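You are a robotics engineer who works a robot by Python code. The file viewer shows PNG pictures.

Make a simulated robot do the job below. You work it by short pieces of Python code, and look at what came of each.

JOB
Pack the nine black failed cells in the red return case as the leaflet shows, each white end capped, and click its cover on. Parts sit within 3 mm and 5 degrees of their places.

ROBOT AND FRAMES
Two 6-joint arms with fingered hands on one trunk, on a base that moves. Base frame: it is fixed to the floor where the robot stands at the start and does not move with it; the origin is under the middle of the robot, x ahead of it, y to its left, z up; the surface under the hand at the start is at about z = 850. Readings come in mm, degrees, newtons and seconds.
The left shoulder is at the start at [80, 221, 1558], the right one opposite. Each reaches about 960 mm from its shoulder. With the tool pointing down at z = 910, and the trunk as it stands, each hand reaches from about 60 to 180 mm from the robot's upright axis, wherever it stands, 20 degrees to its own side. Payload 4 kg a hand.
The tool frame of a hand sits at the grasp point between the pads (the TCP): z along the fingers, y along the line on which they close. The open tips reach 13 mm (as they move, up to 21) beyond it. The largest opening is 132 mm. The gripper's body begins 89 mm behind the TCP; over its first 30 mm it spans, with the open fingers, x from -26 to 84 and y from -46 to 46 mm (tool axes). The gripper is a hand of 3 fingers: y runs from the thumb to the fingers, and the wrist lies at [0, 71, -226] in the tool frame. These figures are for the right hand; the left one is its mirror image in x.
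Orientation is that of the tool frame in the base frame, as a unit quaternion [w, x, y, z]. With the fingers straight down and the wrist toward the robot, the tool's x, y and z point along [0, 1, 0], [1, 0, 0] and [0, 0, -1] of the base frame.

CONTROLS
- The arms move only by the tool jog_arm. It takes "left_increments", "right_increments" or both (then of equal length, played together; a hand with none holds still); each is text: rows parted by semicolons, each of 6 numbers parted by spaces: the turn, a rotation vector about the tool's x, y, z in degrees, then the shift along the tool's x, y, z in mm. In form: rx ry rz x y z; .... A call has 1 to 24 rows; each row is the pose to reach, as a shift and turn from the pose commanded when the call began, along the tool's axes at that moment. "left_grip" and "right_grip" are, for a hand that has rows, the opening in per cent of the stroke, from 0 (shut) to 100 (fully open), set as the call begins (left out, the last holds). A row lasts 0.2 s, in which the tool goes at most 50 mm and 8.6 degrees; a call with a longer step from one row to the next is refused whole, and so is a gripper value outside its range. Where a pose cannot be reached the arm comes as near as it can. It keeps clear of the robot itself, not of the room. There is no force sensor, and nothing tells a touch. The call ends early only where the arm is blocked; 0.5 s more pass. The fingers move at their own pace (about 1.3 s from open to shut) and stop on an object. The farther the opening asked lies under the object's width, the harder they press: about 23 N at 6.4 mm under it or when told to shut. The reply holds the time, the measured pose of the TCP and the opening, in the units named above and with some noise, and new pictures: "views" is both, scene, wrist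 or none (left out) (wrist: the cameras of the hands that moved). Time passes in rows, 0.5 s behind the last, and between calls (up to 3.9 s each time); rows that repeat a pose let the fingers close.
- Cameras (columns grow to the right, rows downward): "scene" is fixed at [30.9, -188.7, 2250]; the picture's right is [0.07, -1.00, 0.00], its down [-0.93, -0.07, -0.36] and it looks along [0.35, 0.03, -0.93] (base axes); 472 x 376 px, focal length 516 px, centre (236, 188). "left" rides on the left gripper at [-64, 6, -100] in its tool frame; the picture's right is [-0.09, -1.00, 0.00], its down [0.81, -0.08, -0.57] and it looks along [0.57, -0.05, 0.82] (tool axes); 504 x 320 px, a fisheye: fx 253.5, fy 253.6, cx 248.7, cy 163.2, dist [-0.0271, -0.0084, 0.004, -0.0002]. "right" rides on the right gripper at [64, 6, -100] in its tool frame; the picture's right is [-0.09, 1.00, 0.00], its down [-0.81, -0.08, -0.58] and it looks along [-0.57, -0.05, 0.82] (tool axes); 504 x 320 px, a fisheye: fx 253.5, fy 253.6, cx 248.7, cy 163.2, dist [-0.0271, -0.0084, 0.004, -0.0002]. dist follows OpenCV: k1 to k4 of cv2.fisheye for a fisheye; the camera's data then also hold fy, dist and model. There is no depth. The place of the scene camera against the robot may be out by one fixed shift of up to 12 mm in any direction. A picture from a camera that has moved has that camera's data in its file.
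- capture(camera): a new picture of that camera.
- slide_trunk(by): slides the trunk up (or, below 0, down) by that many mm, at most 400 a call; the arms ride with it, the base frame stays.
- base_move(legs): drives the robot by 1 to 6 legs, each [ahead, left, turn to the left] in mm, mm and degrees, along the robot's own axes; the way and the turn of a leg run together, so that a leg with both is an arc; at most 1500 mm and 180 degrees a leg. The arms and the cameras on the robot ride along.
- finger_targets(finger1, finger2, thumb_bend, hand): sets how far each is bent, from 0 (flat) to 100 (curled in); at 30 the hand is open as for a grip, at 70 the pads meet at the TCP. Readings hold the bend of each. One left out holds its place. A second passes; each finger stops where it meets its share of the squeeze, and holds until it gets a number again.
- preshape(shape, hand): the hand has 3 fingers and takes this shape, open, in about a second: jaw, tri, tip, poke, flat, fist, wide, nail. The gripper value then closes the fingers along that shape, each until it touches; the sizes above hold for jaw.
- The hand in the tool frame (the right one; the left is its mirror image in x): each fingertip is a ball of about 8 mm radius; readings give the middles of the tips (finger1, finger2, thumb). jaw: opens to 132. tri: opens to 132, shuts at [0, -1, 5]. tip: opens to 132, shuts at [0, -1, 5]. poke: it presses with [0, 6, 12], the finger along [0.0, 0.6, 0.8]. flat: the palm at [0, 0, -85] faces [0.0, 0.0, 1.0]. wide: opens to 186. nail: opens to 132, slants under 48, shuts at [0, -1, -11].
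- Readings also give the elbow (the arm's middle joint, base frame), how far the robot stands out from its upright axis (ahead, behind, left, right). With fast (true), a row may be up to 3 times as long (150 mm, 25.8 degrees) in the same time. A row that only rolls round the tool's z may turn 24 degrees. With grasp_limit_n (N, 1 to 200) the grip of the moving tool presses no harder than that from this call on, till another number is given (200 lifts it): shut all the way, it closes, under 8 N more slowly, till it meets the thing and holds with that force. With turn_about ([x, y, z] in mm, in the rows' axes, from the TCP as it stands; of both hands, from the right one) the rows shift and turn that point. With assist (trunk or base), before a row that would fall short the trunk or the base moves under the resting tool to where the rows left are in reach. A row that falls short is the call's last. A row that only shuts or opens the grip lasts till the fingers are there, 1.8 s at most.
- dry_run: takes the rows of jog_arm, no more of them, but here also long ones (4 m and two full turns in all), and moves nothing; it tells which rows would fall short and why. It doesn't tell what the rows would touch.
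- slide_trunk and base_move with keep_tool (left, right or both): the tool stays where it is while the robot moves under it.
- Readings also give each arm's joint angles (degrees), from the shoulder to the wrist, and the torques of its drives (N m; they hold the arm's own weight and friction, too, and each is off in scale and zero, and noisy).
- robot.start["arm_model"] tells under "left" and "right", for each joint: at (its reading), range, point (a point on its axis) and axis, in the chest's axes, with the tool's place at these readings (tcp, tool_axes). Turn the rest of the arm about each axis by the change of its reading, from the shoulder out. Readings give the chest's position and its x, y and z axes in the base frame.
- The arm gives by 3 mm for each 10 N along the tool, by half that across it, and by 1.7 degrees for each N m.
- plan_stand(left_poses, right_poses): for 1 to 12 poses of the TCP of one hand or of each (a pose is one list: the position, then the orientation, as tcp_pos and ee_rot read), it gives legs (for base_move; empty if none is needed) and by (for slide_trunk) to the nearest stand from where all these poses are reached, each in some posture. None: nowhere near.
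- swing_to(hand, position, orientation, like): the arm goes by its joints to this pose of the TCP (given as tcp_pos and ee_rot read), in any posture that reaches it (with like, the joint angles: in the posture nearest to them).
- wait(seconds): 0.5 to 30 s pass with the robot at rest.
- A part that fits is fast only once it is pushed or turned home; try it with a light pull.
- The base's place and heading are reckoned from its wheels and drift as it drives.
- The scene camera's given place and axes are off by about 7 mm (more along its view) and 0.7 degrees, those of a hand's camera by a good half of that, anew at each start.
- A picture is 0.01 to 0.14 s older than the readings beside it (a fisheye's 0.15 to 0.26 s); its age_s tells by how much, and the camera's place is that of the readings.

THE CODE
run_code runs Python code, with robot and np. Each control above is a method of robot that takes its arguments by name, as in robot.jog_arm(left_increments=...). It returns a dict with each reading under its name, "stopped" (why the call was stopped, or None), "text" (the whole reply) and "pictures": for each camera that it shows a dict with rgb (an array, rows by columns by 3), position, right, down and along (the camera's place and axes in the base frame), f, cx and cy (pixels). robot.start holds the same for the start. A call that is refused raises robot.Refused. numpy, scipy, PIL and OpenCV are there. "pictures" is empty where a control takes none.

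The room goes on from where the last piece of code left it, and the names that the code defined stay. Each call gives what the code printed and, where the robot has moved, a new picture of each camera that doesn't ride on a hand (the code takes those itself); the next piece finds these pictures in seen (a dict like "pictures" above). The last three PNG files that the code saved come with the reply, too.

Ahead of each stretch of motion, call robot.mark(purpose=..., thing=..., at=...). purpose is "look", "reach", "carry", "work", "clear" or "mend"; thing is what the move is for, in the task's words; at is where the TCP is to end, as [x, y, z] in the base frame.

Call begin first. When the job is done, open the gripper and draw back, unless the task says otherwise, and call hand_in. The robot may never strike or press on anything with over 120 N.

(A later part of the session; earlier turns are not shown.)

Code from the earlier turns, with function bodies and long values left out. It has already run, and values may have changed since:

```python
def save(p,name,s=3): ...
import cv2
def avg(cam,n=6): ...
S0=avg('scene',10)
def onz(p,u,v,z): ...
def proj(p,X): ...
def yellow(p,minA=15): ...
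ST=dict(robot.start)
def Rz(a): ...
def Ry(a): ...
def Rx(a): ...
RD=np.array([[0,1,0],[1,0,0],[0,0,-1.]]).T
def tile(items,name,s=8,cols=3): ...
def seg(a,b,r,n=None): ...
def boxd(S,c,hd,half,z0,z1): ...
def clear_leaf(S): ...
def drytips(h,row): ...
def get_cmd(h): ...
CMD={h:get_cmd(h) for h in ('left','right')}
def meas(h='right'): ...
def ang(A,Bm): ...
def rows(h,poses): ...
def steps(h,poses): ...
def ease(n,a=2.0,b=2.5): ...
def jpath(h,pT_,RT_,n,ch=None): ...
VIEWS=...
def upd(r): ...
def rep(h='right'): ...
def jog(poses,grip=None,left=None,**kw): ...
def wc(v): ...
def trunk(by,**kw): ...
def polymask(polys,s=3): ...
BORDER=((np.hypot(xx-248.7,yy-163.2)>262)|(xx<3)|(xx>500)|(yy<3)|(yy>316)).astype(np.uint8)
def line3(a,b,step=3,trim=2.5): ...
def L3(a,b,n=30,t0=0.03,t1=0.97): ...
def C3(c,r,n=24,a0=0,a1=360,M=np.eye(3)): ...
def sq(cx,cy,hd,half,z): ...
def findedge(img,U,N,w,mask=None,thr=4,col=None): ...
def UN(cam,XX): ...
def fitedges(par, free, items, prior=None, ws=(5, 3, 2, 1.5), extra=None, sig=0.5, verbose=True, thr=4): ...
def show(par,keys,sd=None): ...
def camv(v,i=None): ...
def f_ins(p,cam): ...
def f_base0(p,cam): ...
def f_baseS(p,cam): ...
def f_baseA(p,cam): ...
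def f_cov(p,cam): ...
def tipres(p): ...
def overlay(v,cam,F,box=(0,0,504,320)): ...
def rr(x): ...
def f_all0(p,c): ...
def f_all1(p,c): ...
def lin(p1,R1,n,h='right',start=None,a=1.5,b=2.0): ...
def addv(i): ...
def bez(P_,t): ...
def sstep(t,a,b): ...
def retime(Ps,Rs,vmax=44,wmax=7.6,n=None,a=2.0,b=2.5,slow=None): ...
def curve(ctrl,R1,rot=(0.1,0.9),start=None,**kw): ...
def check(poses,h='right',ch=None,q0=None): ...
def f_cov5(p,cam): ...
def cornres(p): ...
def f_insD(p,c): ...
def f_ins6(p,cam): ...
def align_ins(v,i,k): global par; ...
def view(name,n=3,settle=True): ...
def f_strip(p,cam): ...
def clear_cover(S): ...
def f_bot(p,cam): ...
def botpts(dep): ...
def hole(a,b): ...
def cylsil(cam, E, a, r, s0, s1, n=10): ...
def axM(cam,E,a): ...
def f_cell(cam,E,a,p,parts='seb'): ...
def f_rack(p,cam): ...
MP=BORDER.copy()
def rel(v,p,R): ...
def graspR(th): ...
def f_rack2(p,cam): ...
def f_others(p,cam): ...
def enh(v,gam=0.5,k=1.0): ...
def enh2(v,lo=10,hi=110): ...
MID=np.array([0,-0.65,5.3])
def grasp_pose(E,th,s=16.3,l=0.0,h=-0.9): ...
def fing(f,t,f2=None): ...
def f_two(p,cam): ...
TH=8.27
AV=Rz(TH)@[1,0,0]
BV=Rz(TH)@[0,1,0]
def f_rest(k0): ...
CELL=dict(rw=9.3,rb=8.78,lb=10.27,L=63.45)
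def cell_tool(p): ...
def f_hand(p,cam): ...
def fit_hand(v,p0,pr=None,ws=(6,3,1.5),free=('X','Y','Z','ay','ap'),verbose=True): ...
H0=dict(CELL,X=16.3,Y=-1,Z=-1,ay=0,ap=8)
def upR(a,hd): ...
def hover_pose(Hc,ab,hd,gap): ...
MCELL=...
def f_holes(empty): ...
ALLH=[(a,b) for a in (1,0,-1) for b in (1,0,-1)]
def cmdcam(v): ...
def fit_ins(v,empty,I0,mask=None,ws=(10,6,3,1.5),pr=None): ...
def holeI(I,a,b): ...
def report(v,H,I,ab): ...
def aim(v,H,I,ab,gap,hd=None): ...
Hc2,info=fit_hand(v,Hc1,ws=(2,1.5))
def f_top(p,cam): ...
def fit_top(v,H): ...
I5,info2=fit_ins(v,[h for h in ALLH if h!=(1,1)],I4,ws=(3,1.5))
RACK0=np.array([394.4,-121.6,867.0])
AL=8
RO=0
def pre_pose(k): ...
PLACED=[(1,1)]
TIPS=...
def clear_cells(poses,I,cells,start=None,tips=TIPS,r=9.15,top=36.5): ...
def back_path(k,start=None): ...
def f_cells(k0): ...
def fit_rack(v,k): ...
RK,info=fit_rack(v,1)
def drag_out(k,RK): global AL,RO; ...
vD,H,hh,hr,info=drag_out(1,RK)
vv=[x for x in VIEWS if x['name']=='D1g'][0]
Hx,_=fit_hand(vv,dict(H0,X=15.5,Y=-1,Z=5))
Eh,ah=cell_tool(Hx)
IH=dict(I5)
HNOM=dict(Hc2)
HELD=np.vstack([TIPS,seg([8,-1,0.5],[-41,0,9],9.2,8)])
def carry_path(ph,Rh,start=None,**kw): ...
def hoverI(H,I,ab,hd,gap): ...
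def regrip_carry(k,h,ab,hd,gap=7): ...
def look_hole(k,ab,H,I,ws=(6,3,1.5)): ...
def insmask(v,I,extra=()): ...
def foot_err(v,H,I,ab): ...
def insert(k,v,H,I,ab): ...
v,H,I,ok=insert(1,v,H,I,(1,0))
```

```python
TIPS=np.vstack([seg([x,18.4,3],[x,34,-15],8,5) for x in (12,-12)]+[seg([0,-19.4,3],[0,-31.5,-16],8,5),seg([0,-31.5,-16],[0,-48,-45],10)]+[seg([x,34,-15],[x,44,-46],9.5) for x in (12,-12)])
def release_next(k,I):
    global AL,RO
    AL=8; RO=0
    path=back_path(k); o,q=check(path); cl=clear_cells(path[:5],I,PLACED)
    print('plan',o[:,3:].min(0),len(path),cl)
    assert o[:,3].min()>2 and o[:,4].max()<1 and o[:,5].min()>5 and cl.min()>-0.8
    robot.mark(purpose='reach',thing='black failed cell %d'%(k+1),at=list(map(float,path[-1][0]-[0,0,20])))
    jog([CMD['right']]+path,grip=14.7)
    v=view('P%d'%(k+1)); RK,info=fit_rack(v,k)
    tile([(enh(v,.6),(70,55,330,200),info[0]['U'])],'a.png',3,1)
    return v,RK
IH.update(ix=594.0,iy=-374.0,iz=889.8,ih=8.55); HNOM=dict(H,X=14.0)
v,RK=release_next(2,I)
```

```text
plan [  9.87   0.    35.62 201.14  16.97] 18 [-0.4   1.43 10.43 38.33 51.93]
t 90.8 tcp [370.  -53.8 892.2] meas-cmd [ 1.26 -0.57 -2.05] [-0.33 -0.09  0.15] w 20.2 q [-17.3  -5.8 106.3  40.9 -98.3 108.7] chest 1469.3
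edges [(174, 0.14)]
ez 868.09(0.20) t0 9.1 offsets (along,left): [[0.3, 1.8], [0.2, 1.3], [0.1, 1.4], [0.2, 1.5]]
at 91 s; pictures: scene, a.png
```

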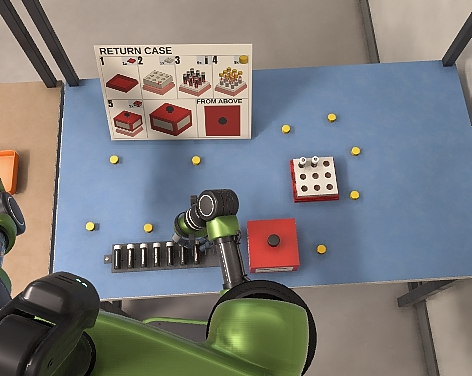

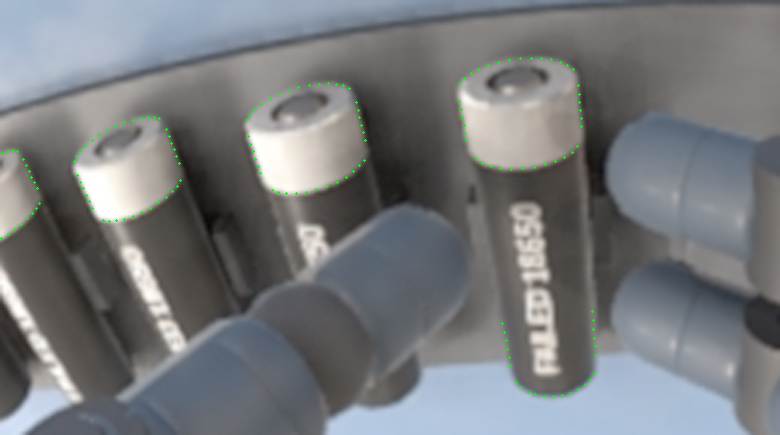

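```python
for ab in ALLH[2:]:
    out=[]
    for hd in (20,22,24,26):
        p,R=hoverI(HNOM,IH,ab,hd,-29); p2,R2=hoverI(HNOM,IH,ab,hd,50)
        o,q=check([(p2,R2),(p,R)],q0=np.array([36,16,58,81,-98,-10.]))
        out.append((hd,int(o[:,3].min()),round(o[:,4].max(),1),int(o[:,5].min()),int(q[2])))
    print(ab,[tuple(map(float,x)) for x in out])
```

```text
(1, -1) [(20.0, 14.0, 0.0, 98.0, 17.0), (22.0, 1.0, 4.8, 98.0, 3.0), (24.0, 10.0, 14.9, 98.0, 19.0), (26.0, 7.0, 22.9, 99.0, 9.0)]
(0, 1) [(20.0, 16.0, 0.0, 18.0, 55.0), (22.0, 14.0, 0.0, 22.0, 53.0), (24.0, 12.0, 0.0, 26.0, 51.0), (26.0, 10.0, 0.0, 30.0, 48.0)]
(0, 0) [(20.0, 13.0, 0.0, 53.0, 47.0), (22.0, 11.0, 0.0, 57.0, 44.0), (24.0, 9.0, 0.0, 60.0, 41.0), (26.0, 7.0, 0.0, 63.0, 38.0)]
(0, -1) [(20.0, 11.0, 0.0, 87.0, 36.0), (22.0, 9.0, 0.0, 90.0, 31.0), (24.0, 7.0, 0.0, 92.0, 25.0), (26.0, 5.0, 0.6, 94.0, 12.0)]
(-1, 1) [(20.0, 12.0, 0.0, 7.0, 61.0), (22.0, 10.0, 0.0, 10.0, 59.0), (24.0, 8.0, 0.0, 12.0, 57.0), (26.0, 6.0, 0.0, 14.0, 55.0)]
(-1, 0) [(20.0, 9.0, 0.0, 40.0, 54.0), (22.0, 7.0, 0.0, 42.0, 52.0), (24.0, 5.0, 0.0, 43.0, 49.0), (26.0, 3.0, 0.0, 45.0, 46.0)]
(-1, -1) [(20.0, 7.0, 0.0, 73.0, 44.0), (22.0, 5.0, 0.0, 74.0, 41.0), (24.0, 3.0, 0.0, 75.0, 38.0), (26.0, 1.0, 0.0, 77.0, 33.0)]
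at 91 s; pictures: none, as the robot has not moved
```

```python
def drag_out(k,RK):
    global AL,RO
    AL=8; RO=0
    E=np.array([RK['x0'],RK['y0'],RK['ez']]); nom=RACK0+36*k*BV
    off=Rz(-TH)@(E-nom)
    lat=np.mean([(Rz(-TH)@(np.array([RK['x%d'%j],RK['y%d'%j],0])-(RACK0+36*(k+j)*BV)))[1] for j in range(min(9-k,3))])
    E=nom+Rz(TH)@[off[0],lat-1.0,off[2]]
    pg,Rg=grasp_pose(E,TH,s=16.2,l=0,h=1.8)
    jog(curve([pg+[0,0,13],pg+[0,0,7],pg],Rg,rot=(0,0.6),vmax=11,a=1,b=2))
    robot.mark(purpose='work',thing='black failed cell %d, slide it out between the chocks'%(k+1),at=list(map(float,pg+24*AV)))
    d=24.5-off[0]
    jog([CMD['right']]+lin(pg+d*AV,Rg,3,a=1,b=1.5),grip=0,grasp_limit_n=4)
    v=view('D%d'%(k+1)); c=cmdcam(v)
    H,info=fit_hand(v,dict(H0,X=14.5,Y=-0.8,Z=5.3),pr={'ap':(8,0.3)})
    p,R=v['cmd']; Eh,ah=cell_tool(H)
    hh=(p+R@MID)[2]-(p+R@(Eh-25*ah))[2]
    hr=None
    if k<7:
        q=dict(CELL,ex=RACK0[0],ey=RACK0[1],ez=RACK0[2]+1,th=TH)
        q,info2,sd=fitedges(q,['ex','ey','ez'],[(v['rgb'],MP,lambda p:c,f_rest(k+2))],{},ws=(4,2.5,1.5)); show(q,['ex','ey','ez'],sd)
        hr=(p+R@MID)[2]-q['ez']
    print('tip height: from held cell %.2f, from rack %s, planned 1.8'%(hh,hr))
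    tile([(enh(v,.6),(70,75,330,230),info[0]['U'])],'b.png',3,1)
    return v,H,hh,hr
def regrip_carry(k,h,ab,hd,gap=7,dtr=0):
    p,R=CMD['right']
    R1=Rz(TH)@Rx(1.5)@Rz(-TH)@R
    p1=p+R@MID-R1@MID+[0,0,-3.6-h]
    ph,Rh=hoverI(HNOM,IH,ab,hd,gap+dtr)
    st=(p1+[0,0,2.5],R1)
    path=carry_path(ph,Rh,start=st); o,q=check(path)
    cl=clear_cells(path[-5:],IH,PLACED,start=path[-6],tips=HELD)
    print('plan',o[:,3:].min(0),len(path),cl)
    assert o[:,3].min()>2 and o[:,4].max()<1 and o[:,5].min()>6 and cl.min()>3 and len(path)<=22
    robot.mark(purpose='reach',thing='black failed cell %d, at its widest'%(k+1),at=list(map(float,p1)))
    jog([(p,R),((p+p1)/2,R1),(p1,R1)],grip=16.3)
    robot.mark(purpose='carry',thing='black failed cell %d'%(k+1),at=list(map(float,ph-[0,0,gap+dtr+28])))
    jog([(p1,R1),st]+path,grip=0,grasp_limit_n=6)
    if dtr: trunk(-dtr)
    return look_hole(k,ab,HNOM,IH)
vD,H,hh,hr=drag_out(2,RK)
assert abs(hh-0.65-hr)<0.9 and 0<hr<3.5
v,H,I=regrip_carry(2,(hh-0.65+hr)/2,(1,-1),24,dtr=25)
```

```text
t 93.1 tcp [369.2 -52.6 873. ] meas-cmd [ 0.17  0.08 -2.14] [-0.2  -0.19  0.25] w 17.9 q [-17.4  -5.9 103.3  40.7 -95.9 106.6] chest 1469.3
t 94.8 tcp [394.2 -49.2 872.6] meas-cmd [ 1.19 -0.   -2.54] [-0.2  -0.08  0.25] w 11.8 q [-16.8  -2.2  99.5  40.7 -96.2 106.2] chest 1469.3
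D3 X 16.16(0.15), Y -0.70(0.14), Z 4.62(0.31), ay -1.37(0.18), ap 7.84(0.18)
    bottom [-48.21   0.84  13.49] n 67 med 0.26
edges [(132, 0.15)]
ex 394.94(0.18), ey -121.50(0.19), ez 869.02(0.17)
tip height: from held cell 1.51, from rack 0.8671751609749663, planned 1.8
plan [ 10.35   0.    43.37 220.09  19.82] 18 [51.71 47.92 35.73 20.05 17.29]
t 96.9 tcp [392.4 -49.6 869.4] meas-cmd [-0.63 -0.27 -1.26] [-0.21 -0.08  0.15] w 19.9 q [-15.8  -2.4  98.8  42.2 -95.8 104.9] chest 1469.3
t 102.3 tcp [ 635.1 -404.4  971.3] meas-cmd [ 1.82  0.95 -1.61] [ 0.01 -0.02  0.03] w 13.1 q [  42.    24.9   47.9   79.2 -103.6  -12.4] chest 1467.8
t 103.2 tcp [ 635.  -405.5  945.7] meas-cmd [ 1.72 -0.15 -2.21] [ 0.01 -0.02  0.03] w 13.1 q [  42.    24.6   48.7   79.4 -103.7  -11.9] chest 1443.5
V3 X 11.35(0.27), Y -0.73(0.15), Z 6.88(0.47), ay -1.47(0.18), ap 7.15(0.25)
    bottom [-53.12   0.93  14.97] n 57 med 0.23
edges [(94, 0.1)]
ix 592.98(0.09), iy -374.62(0.07), iz 889.47(0.19), ih 8.50(0.10)
foot-hole (fwd,left,up) [5.54 0.17 3.6 ] tilt [ 2.09 -0.  ]
at 104 s; pictures: scene, b.png, a.png
```

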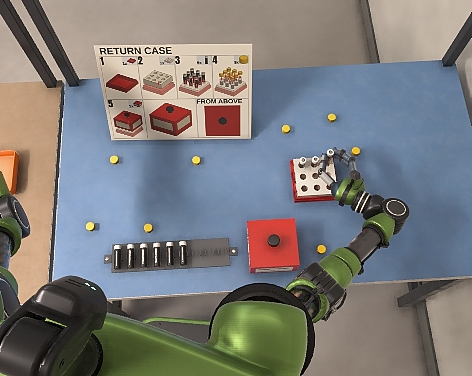

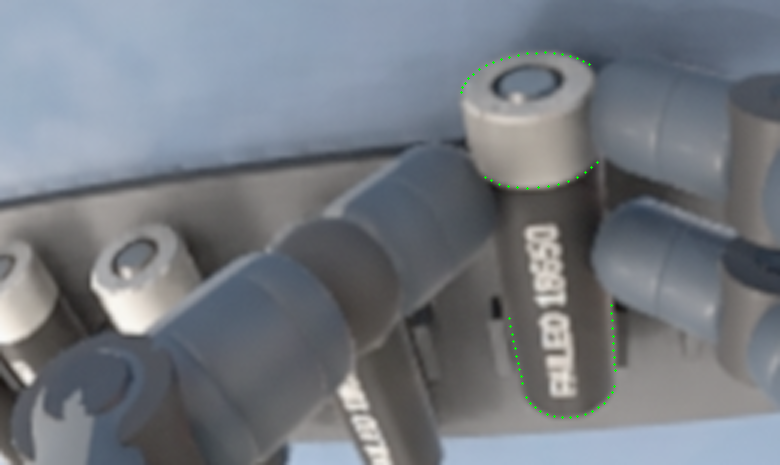

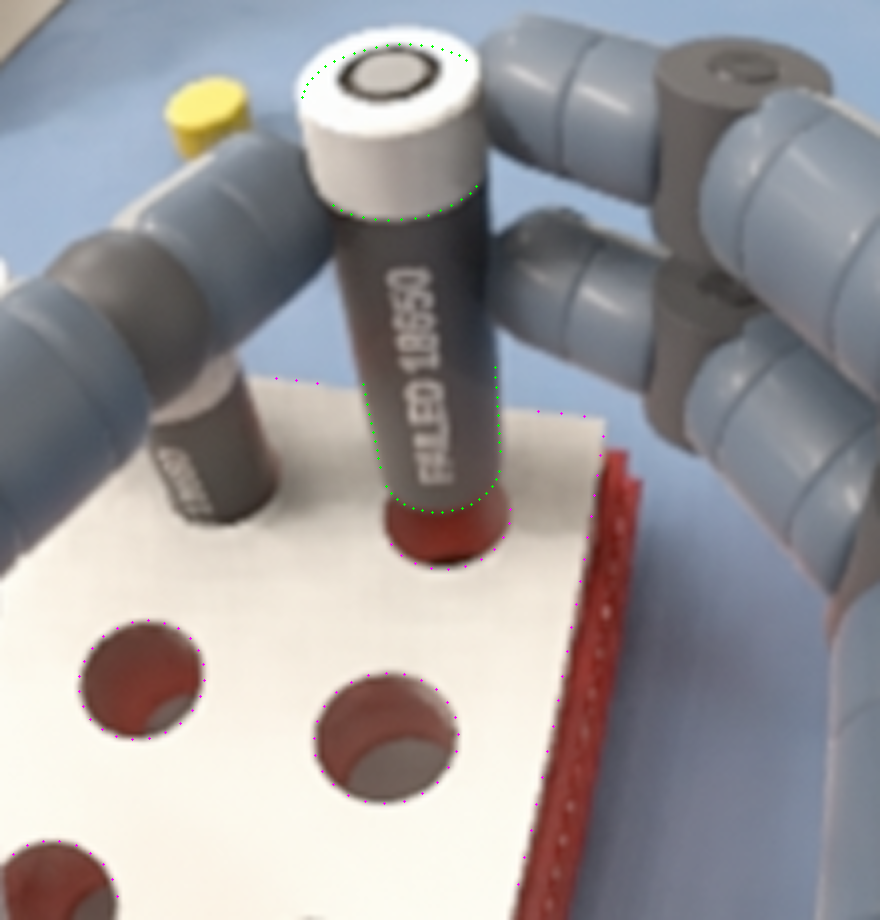

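```python
_fit_hand=fit_hand
def fit_hand(v,p0,pr=None,ws=(6,3,1.5),free=('X','Y','Z','ay','ap'),verbose=True):
    bestf=None
    for dx in (0,2,-2,4):
        p,info=_fit_hand(v,dict(p0,X=p0['X']+dx),pr,(3,2,1.5),free,False)
        i=info[0]; sc=np.where(i['ok'],np.minimum(np.abs(i['r']),1),1).mean()
        if bestf is None or sc<bestf[0]: bestf=(sc,p,info)
    sc,p,info=bestf; E,a=cell_tool(p)
    print(v['name'],end=' '); show(p,free); print('    foot',E-65*a,'score %.2f'%sc)
    return p,info
H,info=fit_hand(v,HNOM); report(v,H,I,(1,-1))
tile([(enh(v,.7),(210,90,300,240),info[0]['U'])],'a.png',5,1)
```

```text
V3 X 15.34, Y -0.37, Z 0.49, ay -1.18, ap 9.76
    foot [-48.7    0.95  11.51] score 0.19
foot-hole (fwd,left,up) [2.84 0.03 8.51] tilt [-0.52 -0.28]
at 104 s; pictures: a.png
```

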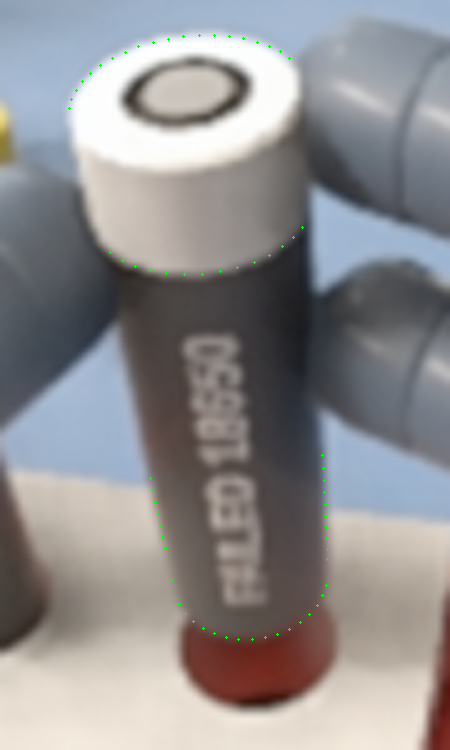

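```python
v,H,I,ok=insert(2,v,H,I,(1,-1))
```

```text
t 104.5 tcp [ 632.2 -403.8  940. ] meas-cmd [ 1.19  2.33 -1.43] [-0.11  0.08  0.04] w 13.1 q [  42.2   24.6   48.    78.4 -103.5  -12.6] chest 1443.3
V3 X 15.28, Y -0.39, Z 0.58, ay -1.24, ap 9.97
    foot [-48.72   1.    11.84] score 0.25
edges [(84, 0.11)]
ix 593.07(0.09), iy -374.69(0.07), iz 889.45(0.19), ih 8.50(0.11)
foot-hole (fwd,left,up) [0.27 0.06 1.95] tilt [-0.21  0.06]
t 106.0 tcp [ 633.  -406.   934.8] meas-cmd [ 2.03  0.26 -0.19] [-0.1  -0.06  0.03] w 13.1 q [  42.2   25.5   45.4   78.  -103.2  -14.3] chest 1443.3
X 15.27, Y -0.40
edges [(84, 0.09)]
ix 592.63(0.08), iy -374.35(0.06), iz 889.43(0.18), ih 8.46(0.10)
foot-hole (fwd,left,up) [ 0.29 -0.47 -4.49] tilt [-0.  0.]
thumb to neighbours 0.3598020822709014
t 107.7 tcp [ 633.  -406.1  910.6] meas-cmd [2.26 0.01 0.11] [ 0.06 -0.1  -0.13] w 13.1 q [  42.1   29.3   34.2   76.5 -101.5  -21.6] chest 1443.3
X 15.30, Y -0.37
edges [(84, 0.12)]
ix 592.09(0.06), iy -374.47(0.05), iz 888.98(0.09), ih 8.48(0.08)
foot-hole (fwd,left,up) [  0.67  -0.38 -28.52] tilt [-0.  0.]
at 108 s; pictures: scene, a.png
```

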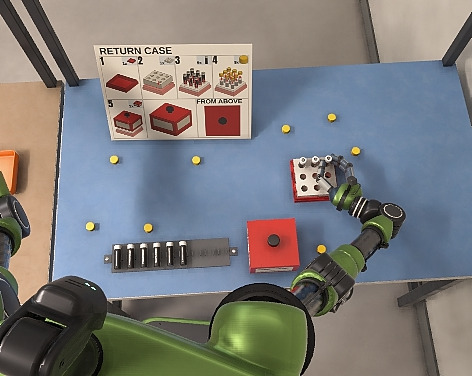

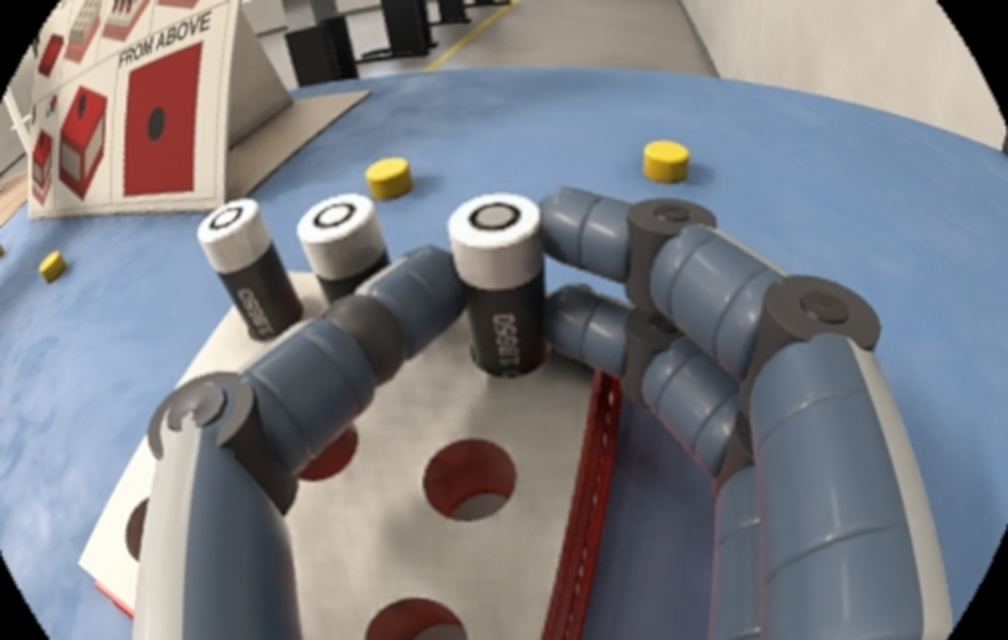

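```python
def cycle(k,ab,hd,I):
    global HNOM
    v,RK=release_next(k,I)
    off=Rz(-TH)@(np.array([RK['x0'],RK['y0'],RK['ez']])-(RACK0+36*k*BV))
    assert np.abs(off).max()<4 and abs(RK['t0']-TH)<5
    vD,H,hh,hr=drag_out(k,RK)
    if hr is None: hr=hh-0.65
    assert abs(hh-0.65-hr)<1.0 and -0.5<hr<3.5 and 9<ST['right_grip_width']<17
    HNOM=dict(HNOM,X=H['X']-0.7,Y=-0.6,Z=0,ap=9.5,ay=-1.3)
    v,H,I=regrip_carry(k,(hh-0.65+hr)/2,ab,hd)
    e=foot_err(v,H,I,ab)
    assert 11<ST['right_grip_width']<17 and abs(H['Z'])<2.2 and abs(H['ap']-9.3)<2.5 and np.hypot(*e[:2])<4.5 and 4<e[2]<10
    return insert(k,v,H,I,ab)
IH.update(ix=593.3,iy=-374.2,iz=889.6,ih=8.5)
v,H,I,ok=cycle(3,(0,1),24,I)
```

```text
plan [  9.73   0.    39.79 221.61  14.44] 19 [ 0.64  1.9   7.9  34.77 48.92]
t 113.8 tcp [366.4 -16.8 893.5] meas-cmd [ 2.84  0.8  -0.75] [0.   0.16 0.12] w 18.2 q [-22.8  -4.  108.8  41.1 -97.9 115.9] chest 1442.8
edges [(174, 0.11)]
ez 867.76(0.20) t0 8.6 offsets (along,left): [[-2.0, 0.7], [-2.0, 0.6], [-2.0, 0.5], [-2.1, 0.2]]
t 115.4 tcp [363.7 -16.9 873.9] meas-cmd [ 1.98  1.39 -0.9 ] [-0.01  0.28  0.12] w 18.2 q [-23.   -4.6 106.2  40.8 -95.3 113.9] chest 1442.9
t 117.0 tcp [390.  -14.6 874.3] meas-cmd [ 2.04 -0.13 -0.5 ] [-0.01  0.28  0.12] w 12.8 q [-21.7  -0.8 102.4  41.  -96.1 112.9] chest 1442.8
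D4 X 16.49, Y -1.19, Z 5.66, ay -1.02, ap 8.04
    foot [-47.86  -0.05  14.75] score 0.34
edges [(137, 0.15)]
ex 392.47(0.18), ey -120.26(0.19), ez 866.03(0.17)
tip height: from held cell 2.67, from rack 3.5208533683579617, planned 1.8
Traceback (most recent call last):
  File "code69", line 16, in <module>
    v,H,I,ok=cycle(3,(0,1),24,I)
             ~~~~~^^^^^^^^^^^^^^
  File "code69", line 9, in cycle
    assert abs(hh-0.65-hr)<1.0 and -0.5<hr<3.5 and 9<ST['right_grip_width']<17
           ^^^^^^^^^^^^^^^^^^^^^^^^^^^^^^^^^^^^^^^^^^^^^^^^^^^^^^^^^^^^^^^^^^^
AssertionError
at 118 s; pictures: scene, a.png, b.png
```

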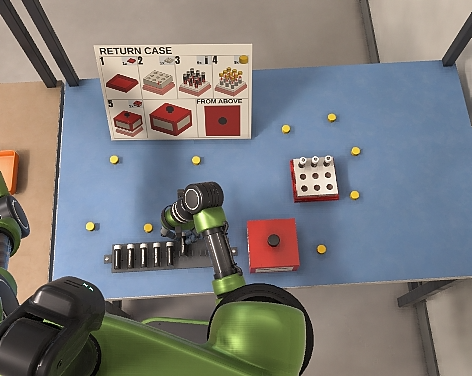

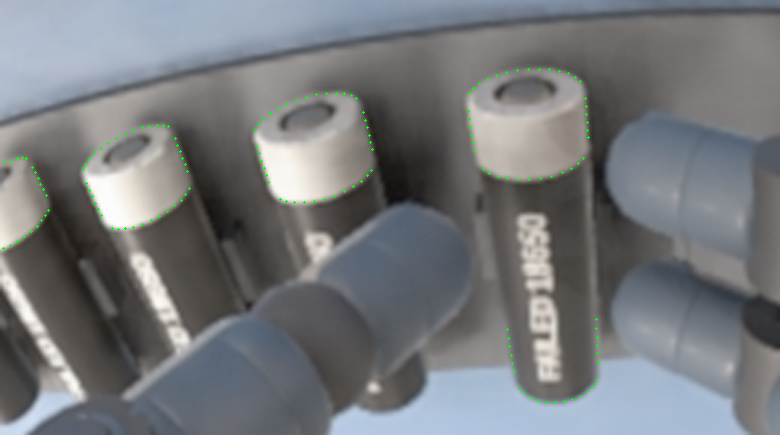

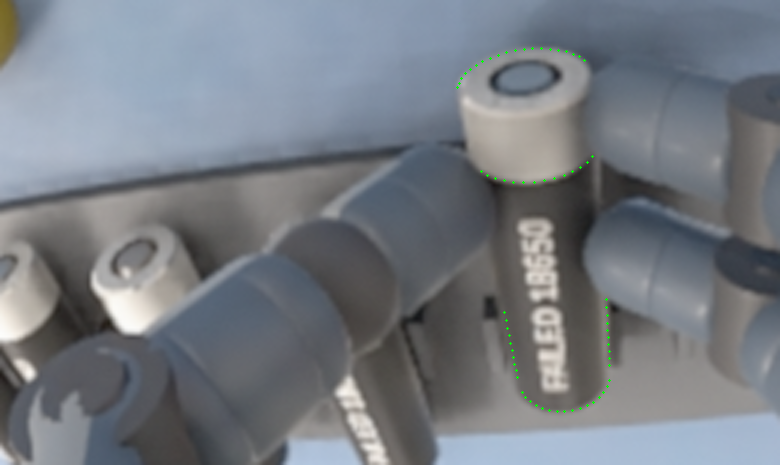

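```python
MTH=polymask([[(660,370),(740,440),(450,780),(460,960),(185,960),(205,600),(470,430),(600,355)]])|BORDER
its=[]
for nm,k in (('D3',2),('D4',3)):
    v=[x for x in VIEWS if x['name']==nm][0]; c=cmdcam(v); p,R=v['cmd']
    q=dict(CELL,ex=RACK0[0],ey=RACK0[1],ez=RACK0[2]+1,th=TH)
    def f_plate(p,cam):
        E=np.array([p['ex'],p['ey'],p['ez']]); M=Rz(p['th'])
        return f_rest(k+2)(p,cam)
    q,info2,sd=fitedges(q,['ex','ey','ez','th'],[(v['rgb'],MTH,lambda p:c,f_plate)],{},ws=(4,2.5,1.5)); show(q,['ex','ey','ez','th'],sd)
    print((p+R@MID)[2]-q['ez'])
    its.append((enh(v,.6),(0,110,300,260),info2[0]['U'][info2[0]['ok']]))
tile(its,'a.png',4,1)
```

```text
edges [(121, 0.16)]
ex 394.48(0.49), ey -121.39(0.25), ez 868.92(0.21), th 8.17(0.10)
0.967716102394661
edges [(123, 0.15)]
ex 392.58(0.54), ey -120.22(0.24), ez 866.04(0.22), th 8.30(0.10)
3.510341536766191
at 118 s; pictures: a.png
```

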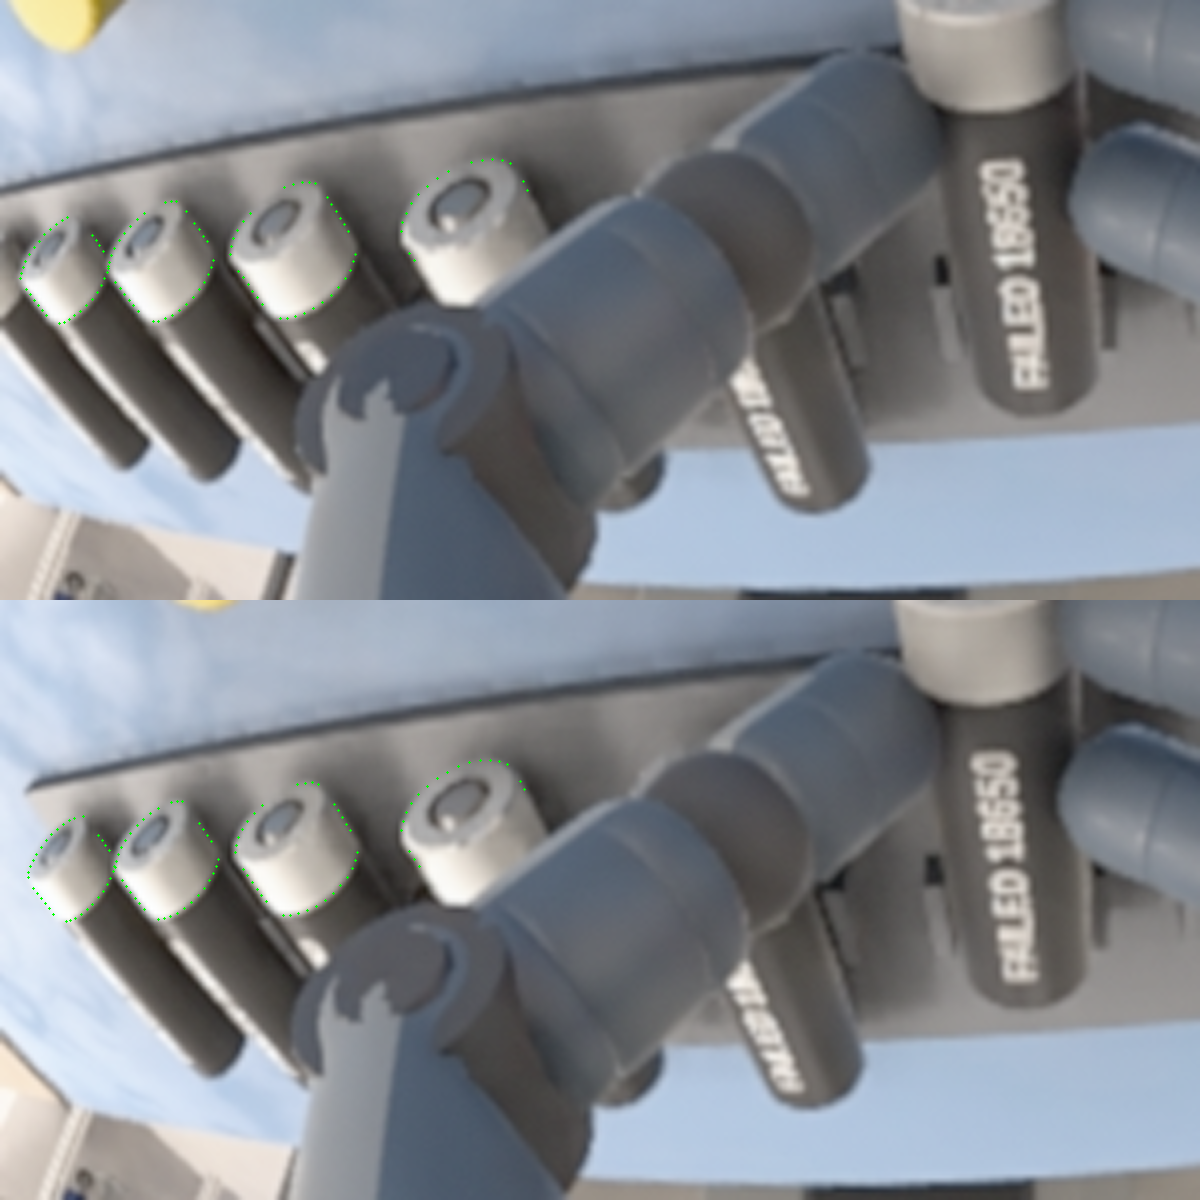

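```python
def finish(k,ab,hd,h,Hd):
    global HNOM
    HNOM=dict(HNOM,X=Hd['X']-0.7,Y=-0.6,Z=0,ap=9.5,ay=-1.3)
    v,H,I=regrip_carry(k,h,ab,hd)
    e=foot_err(v,H,I,ab)
    assert 11<ST['right_grip_width']<17 and abs(H['Z'])<2.2 and abs(H['ap']-9.3)<2.5 and np.hypot(*e[:2])<4.5 and 4<e[2]<10
    return insert(k,v,H,I,ab)
def cycle(k,ab,hd,I):
    v,RK=release_next(k,I)
    off=Rz(-TH)@(np.array([RK['x0'],RK['y0'],RK['ez']])-(RACK0+36*k*BV))
    assert np.abs(off).max()<4 and abs(RK['t0']-TH)<5
    vD,H,hh,hr=drag_out(k,RK)
    if hr is None: hr=hh-0.4
    assert abs(hh-0.65-hr)<1.8 and -0.5<hr<4.2 and 9<ST['right_grip_width']<17
    return finish(k,ab,hd,(hh-0.65+hr)/2,H)
v,H,I,ok=finish(3,(0,1),24,2.7,dict(X=16.3))
```

```text
plan [ 11.8    0.    38.11 201.44  17.39] 18 [79.49 50.63 21.38 18.21 18.19]
t 119.2 tcp [391.3 -15.  868.9] meas-cmd [ 3.32 -0.39  0.42] [0.11 0.06 0.01] w 20.8 q [-20.9  -1.  101.3  42.4 -95.2 111.4] chest 1442.9
t 123.9 tcp [ 586.8 -339.4  946.1] meas-cmd [ 1.06  0.56 -0.1 ] [ 0.03  0.43 -0.23] w 13.6 q [  39.7    9.4   70.8   81.  -102.5   -4.4] chest 1443.0
V4 X 14.08, Y -0.70, Z -0.02, ay -0.14, ap 13.72
    foot [-49.06  -0.55  15.39] score 0.20
edges [(101, 0.09)]
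ix 592.86(0.08), iy -374.00(0.08), iz 889.49(0.18), ih 8.61(0.10)
foot-hole (fwd,left,up) [4.9  1.03 5.81] tilt [-4.21 -1.13]
Traceback (most recent call last):
  File "code71", line 17, in <module>
    v,H,I,ok=finish(3,(0,1),24,2.7,dict(X=16.3))
             ~~~~~~^^^^^^^^^^^^^^^^^^^^^^^^^^^^^
  File "code71", line 7, in finish
    assert 11<ST['right_grip_width']<17 and abs(H['Z'])<2.2 and abs(H['ap']-9.3)<2.5 and np.hypot(*e[:2])<4.5 and 4<e[2]<10
           ^^^^^^^^^^^^^^^^^^^^^^^^^^^^^^^^^^^^^^^^^^^^^^^^^^^^^^^^^^^^^^^^^^^^^^^^^^^^^^^^^^^^^^^^^^^^^^^^^^^^^^^^^^^^^^^^
AssertionError
at 124 s; pictures: scene, a.png
```

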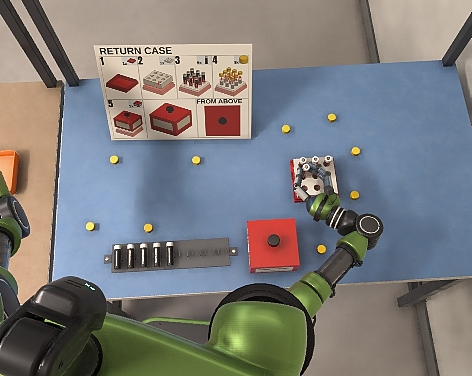

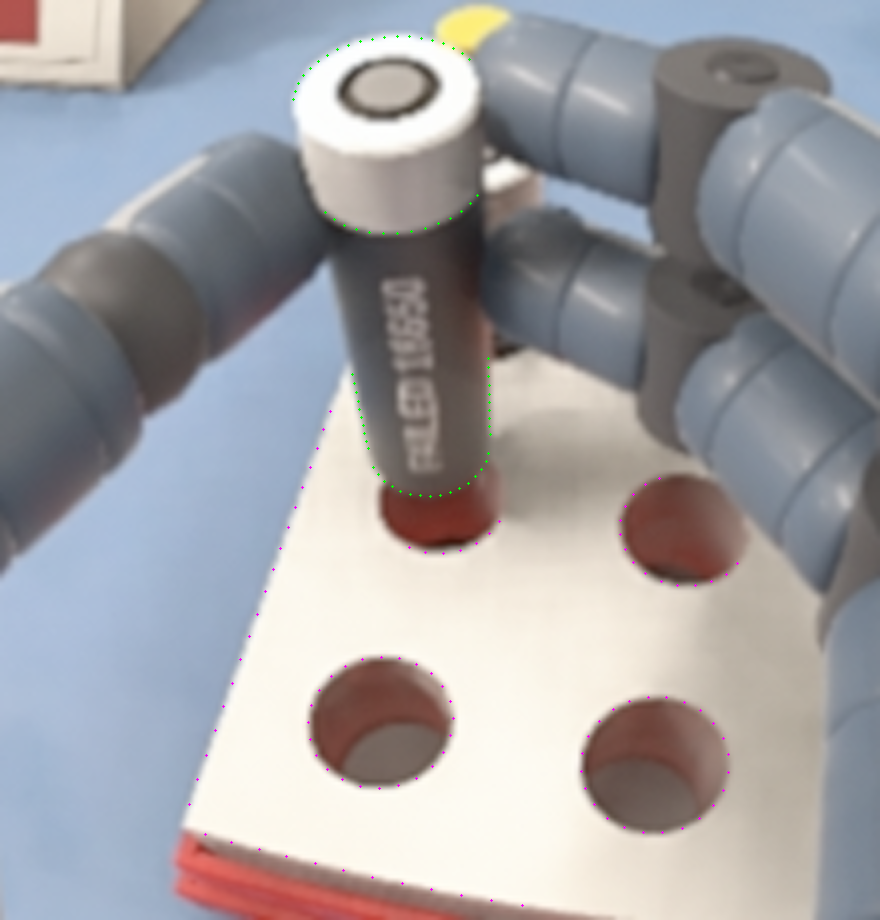

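```python
v=VIEWS[-1]; H,info=fit_hand(v,dict(HNOM,ap=13,X=14)); I=dict(ix=592.86,iy=-374.0,iz=889.49,ih=8.61)
v,H,I,ok=insert(3,v,H,I,(0,1))
```

```text
V4 X 14.08, Y -0.70, Z -0.02, ay -0.14, ap 13.72
    foot [-49.06  -0.55  15.39] score 0.20
t 125.1 tcp [ 586.3 -340.2  941.1] meas-cmd [ 1.58  0.25 -1.7 ] [0.17 0.32 0.23] w 13.6 q [  39.5    9.3   73.1   77.6 -102.8   -1.1] chest 1442.9
V4 X 14.10, Y -0.65, Z -0.08, ay -0.02, ap 13.88
    foot [-49.    -0.63  15.52] score 0.23
edges [(102, 0.1)]
ix 592.38(0.06), iy -373.81(0.07), iz 890.57(0.18), ih 8.33(0.09)
foot-hole (fwd,left,up) [ 0.32 -0.24  0.96] tilt [-0.17 -0.12]
t 126.6 tcp [ 585.6 -341.   937.4] meas-cmd [ 1.17 -0.79  0.04] [-0.1   0.22  0.03] w 13.6 q [  39.5    9.2   72.5   77.1 -102.5   -2. ] chest 1442.9
X 14.08, Y -0.64
edges [(98, 0.07)]
ix 592.85(0.06), iy -373.47(0.07), iz 890.15(0.17), ih 8.31(0.09)
foot-hole (fwd,left,up) [-0.58 -0.12 -4.1 ] tilt [0. 0.]
thumb to neighbours 16.061279158742714
t 128.7 tcp [ 585.3 -339.7  912. ] meas-cmd [ 0.63  0.34 -0.46] [-0.1   0.22  0.03] w 15.8 q [  39.4   10.6   66.4   76.1 -101.3   -6.8] chest 1442.9
X 13.84, Y -1.71
edges [(78, 0.11)]
ix 592.74(0.05), iy -373.63(0.07), iz 889.96(0.14), ih 8.32(0.08)
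foot-hole (fwd,left,up) [ -0.17   1.1  -29.04] tilt [0. 0.]
at 129 s; pictures: scene, a.png
```

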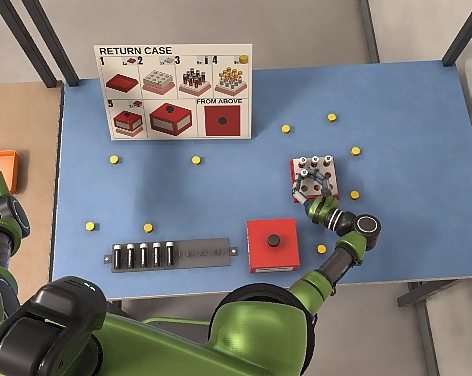

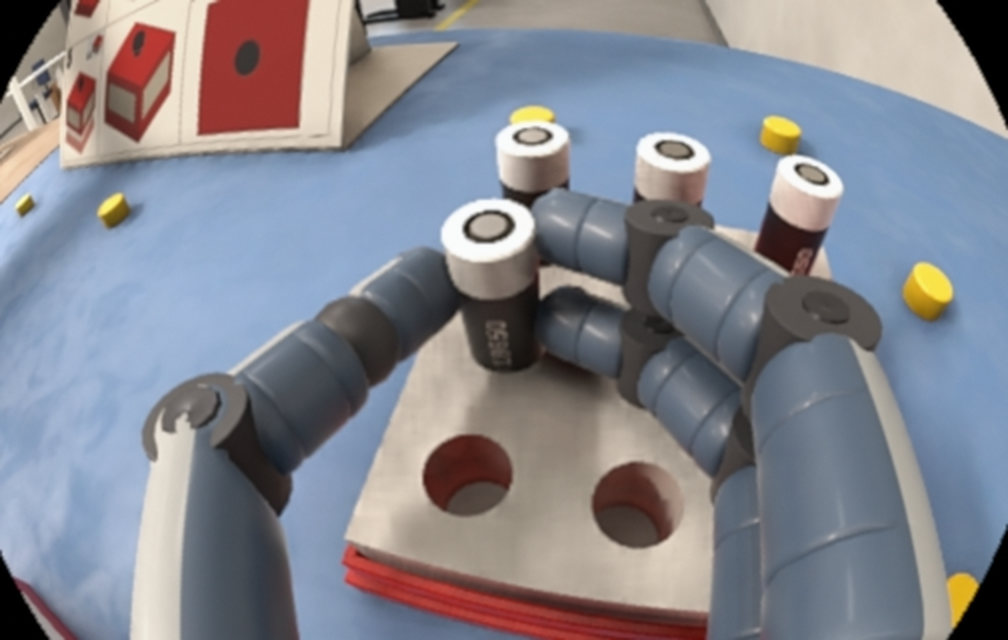

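```python
def regrip_carry(k,h,ab,hd,gap=7,dtr=0):
    p,R=CMD['right']
    R1=Rz(TH)@Rx(1.7)@Ry(6.5)@Rz(-90)@RD
    p1=p+R@MID-R1@MID+[0,0,-3.7-h]
    ph,Rh=hoverI(HNOM,IH,ab,hd,gap+dtr)
    st=(p1+[0,0,2.5],R1)
    path=carry_path(ph,Rh,start=st); o,q=check(path+[(ph-[0,0,gap+29],Rh)])
    cl=clear_cells(path[-5:],IH,PLACED,start=path[-6],tips=HELD)
    print('plan',o[:,3:].min(0),len(path),cl)
    assert o[:,3].min()>2 and o[:,4].max()<1 and o[:,5].min()>6 and cl.min()>3 and len(path)<=22
    robot.mark(purpose='reach',thing='black failed cell %d, at its widest'%(k+1),at=list(map(float,p1)))
    jog([(p,R),((p+p1)/2,R1),(p1,R1)],grip=16.3)
    robot.mark(purpose='carry',thing='black failed cell %d'%(k+1),at=list(map(float,ph-[0,0,gap+dtr+28])))
    jog([(p1,R1),st]+path,grip=0,grasp_limit_n=6)
    return look_hole(k,ab,HNOM,IH)
def finish(k,ab,hd,h,Hd):
    global HNOM,LAST
    HNOM=dict(HNOM,X=Hd['X']-1.0,Y=-0.6,Z=0.2,ap=8.3,ay=-1.1)
    v,H,I=regrip_carry(k,h,ab,hd); LAST=(v,H,I)
    e=foot_err(v,H,I,ab)
    assert 11<ST['right_grip_width']<17 and abs(H['Z'])<2.5 and abs(H['ap']-8.3)<3 and np.hypot(*e[:2])<4.5 and 4<e[2]<10
    return insert(k,v,H,I,ab)
IH.update(ix=592.8,iy=-373.9,iz=889.8,ih=8.45)
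v,H,I,ok=cycle(4,(0,0),24,I)
```

```text
plan [ 11.06   0.    30.06 205.72  16.45] 18 [ 2.6   4.15 11.35 36.16 58.11]
t 134.3 tcp [359.9  17.5 893.2] meas-cmd [ 1.52 -0.52 -1.05] [0.11 0.17 0.11] w 20.2 q [-28.4  -2.5 107.2  40.  -94.3 119.9] chest 1441.2
edges [(173, 0.12)]
ez 867.96(0.20) t0 8.2 offsets (along,left): [[-0.8, 0.6], [-0.9, 0.6], [-0.9, 0.6], [-0.9, 0.5]]
t 136.0 tcp [358.8  17.6 874.1] meas-cmd [ 1.1   0.09 -0.91] [0.11 0.17 0.11] w 20.2 q [-28.3  -2.8 104.6  39.9 -92.1 117.9] chest 1441.2
t 137.6 tcp [383.7  20.6 875. ] meas-cmd [ 0.92 -0.56 -0.01] [0.11 0.17 0.11] w 13.3 q [-26.9   0.7 100.7  40.2 -92.7 116.7] chest 1441.2
D5 X 15.83, Y 0.50, Z 5.68, ay 0.94, ap 7.49
    foot [-48.61  -0.56  14.15] score 0.38
edges [(108, 0.17)]
ex 392.17(0.25), ey -119.83(0.24), ez 866.21(0.23)
tip height: from held cell 2.36, from rack 3.5499500026513715, planned 1.8
Traceback (most recent call last):
  File "code73", line 25, in <module>
    v,H,I,ok=cycle(4,(0,0),24,I)
             ~~~~~^^^^^^^^^^^^^^
  File "code71", line 15, in cycle
    assert abs(hh-0.65-hr)<1.8 and -0.5<hr<4.2 and 9<ST['right_grip_width']<17
           ^^^^^^^^^^^^^^^^^^^^^^^^^^^^^^^^^^^^^^^^^^^^^^^^^^^^^^^^^^^^^^^^^^^
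AssertionError
at 138 s; pictures: scene, a.png, b.png
```

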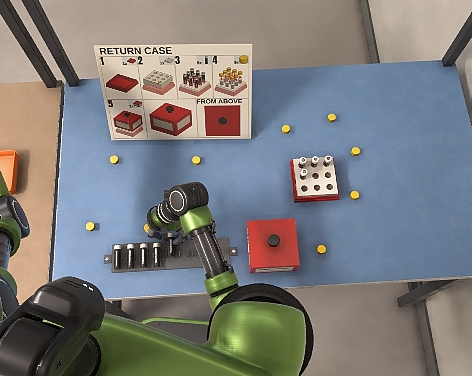

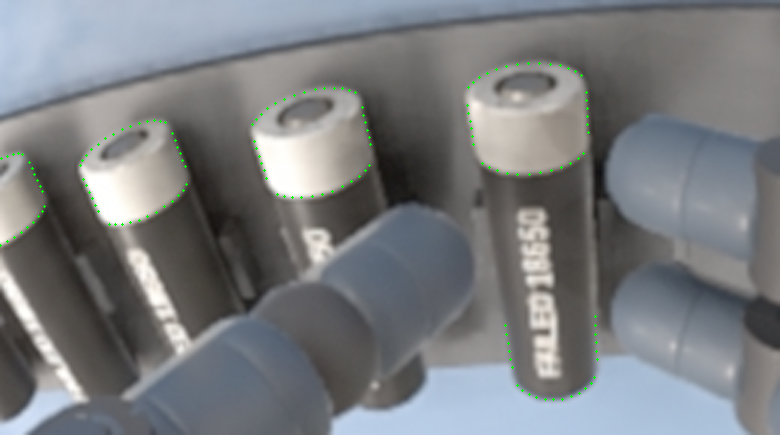

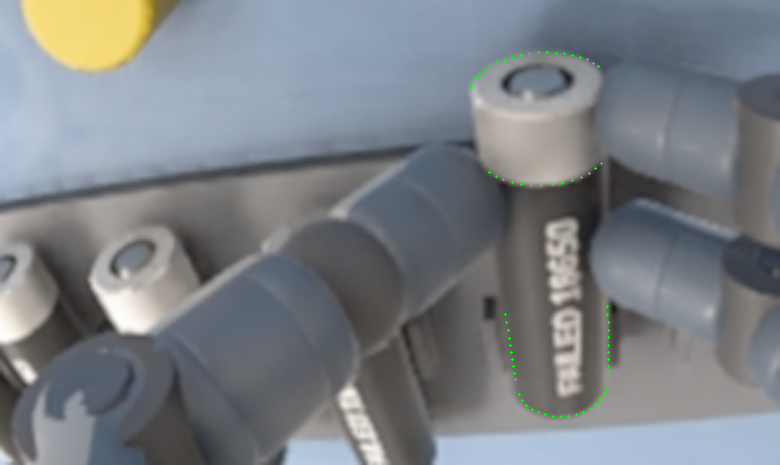

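```python
def cycle(k,ab,hd,I):
    v,RK=release_next(k,I)
    off=Rz(-TH)@(np.array([RK['x0'],RK['y0'],RK['ez']])-(RACK0+36*k*BV))
    assert np.abs(off).max()<4 and abs(RK['t0']-TH)<5
    vD,H,hh,hr=drag_out(k,RK)
    if hr is None: hr=hh+0.4
    assert abs(hh-0.65-hr)<2.4 and -0.5<hr<4.5 and 9<ST['right_grip_width']<17
    return finish(k,ab,hd,0.35*(hh-0.65)+0.65*hr,H)
v,H,I,ok=finish(4,(0,0),24,2.9,dict(X=15.8))
```

```text
plan [  8.93   0.    51.98 219.23   6.33] 18 [45.32 28.76 15.67 15.3  14.3 ]
t 139.7 tcp [384.2  22.  868.9] meas-cmd [1.53 1.02 0.49] [-0.18 -0.09  0.14] w 21.8 q [-26.5  -0.5 100.8  41.1 -90.6 114.4] chest 1441.2
t 144.3 tcp [ 592.5 -376.5  946.2] meas-cmd [ 1.71 -1.36 -0.98] [0.17 0.05 0.14] w 0.3 q [  42.8   14.8   62.6   80.6 -105.4   -8.6] chest 1443.2
V5 X 16.55, Y -0.44, Z 1.60, ay 0.99, ap 4.76
    foot [-48.22  -1.56   7.  ] score 0.80
edges [(111, 0.1)]
ix 591.49(0.07), iy -372.86(0.07), iz 889.93(0.18), ih 8.44(0.08)
foot-hole (fwd,left,up) [-1.59  0.69  8.56] tilt [ 3.53 -2.08]
Traceback (most recent call last):
  File "code74", line 10, in <module>
    v,H,I,ok=finish(4,(0,0),24,2.9,dict(X=15.8))
             ~~~~~~^^^^^^^^^^^^^^^^^^^^^^^^^^^^^
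  File "code73", line 22, in finish
    assert 11<ST['right_grip_width']<17 and abs(H['Z'])<2.5 and abs(H['ap']-8.3)<3 and np.hypot(*e[:2])<4.5 and 4<e[2]<10
           ^^^^^^^^^^^^^^^^^^^^^^^^^^^^^^^^^^^^^^^^^^^^^^^^^^^^^^^^^^^^^^^^^^^^^^^^^^^^^^^^^^^^^^^^^^^^^^^^^^^^^^^^^^^^^^
AssertionError
at 145 s; pictures: scene, a.png
```

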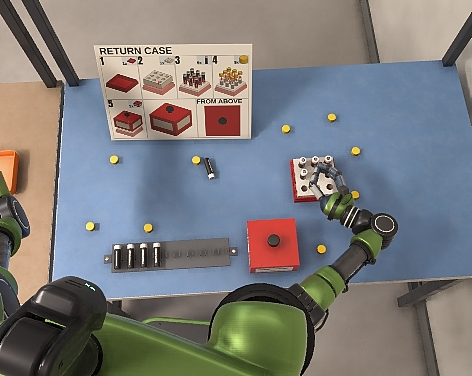

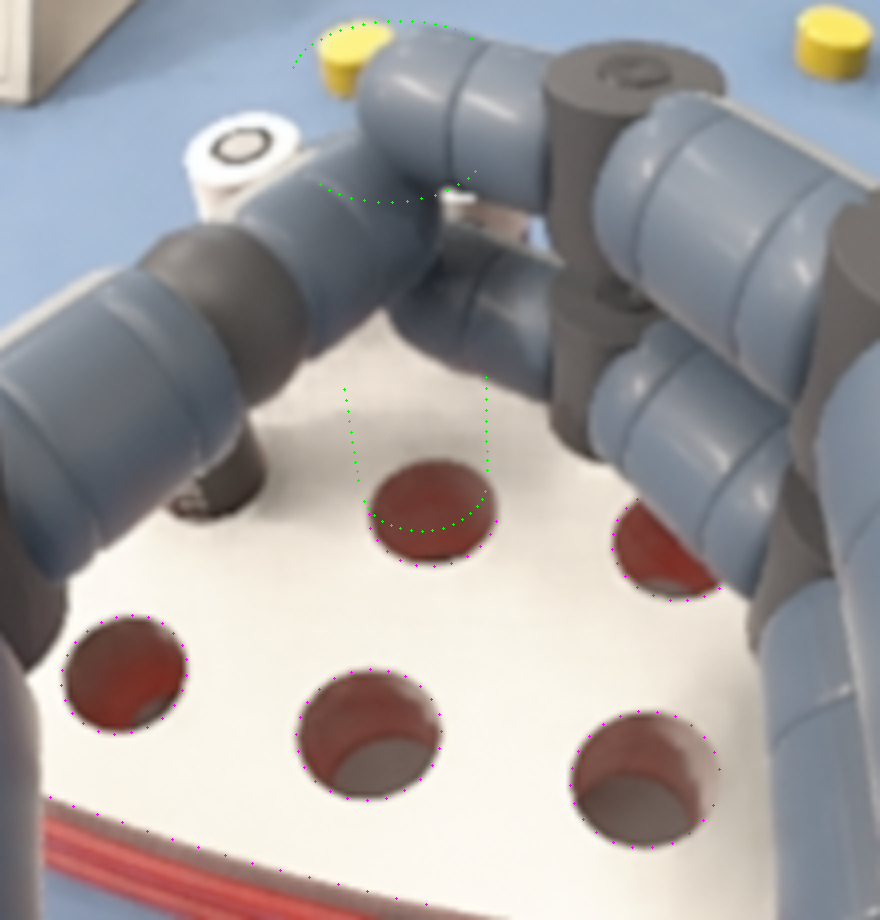

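```python
S1=avg('scene',4); upd(robot.wait(seconds=1.5)); S2=avg('scene',6)
tile([(S0,(180,140,240,195),None),(S1,(180,140,240,195),None),(S2,(180,140,240,195),None)],'a.png',8,3)
for c_,s_ in yellow(S2):
    if 35<s_[4]<70: print(c_,onz(S2,*c_,864))
```

```text
[243.44  58.95] [ 994.93 -141.88  864.  ]
[228.71  72.27] [942.25 -99.14 864.  ]
[331.34 117.19] [ 806.29 -421.54  864.  ]
[285.45 128.57] [ 757.61 -284.43  864.  ]
[355.17 150.67] [ 699.63 -492.55  864.  ]
[113.74 159.19] [620.45 213.93 864.  ]
[195.69 159.88] [635.76 -26.02 864.  ]
[354.77 194.34] [ 561.82 -490.18  864.  ]
[ 90.   226.09] [413.21 248.03 864.  ]
[147.61 227.39] [421.18  87.07 864.  ]
[321.07 248.6 ] [ 395.76 -396.45  864.  ]
at 146 s; pictures: scene, a.png
```

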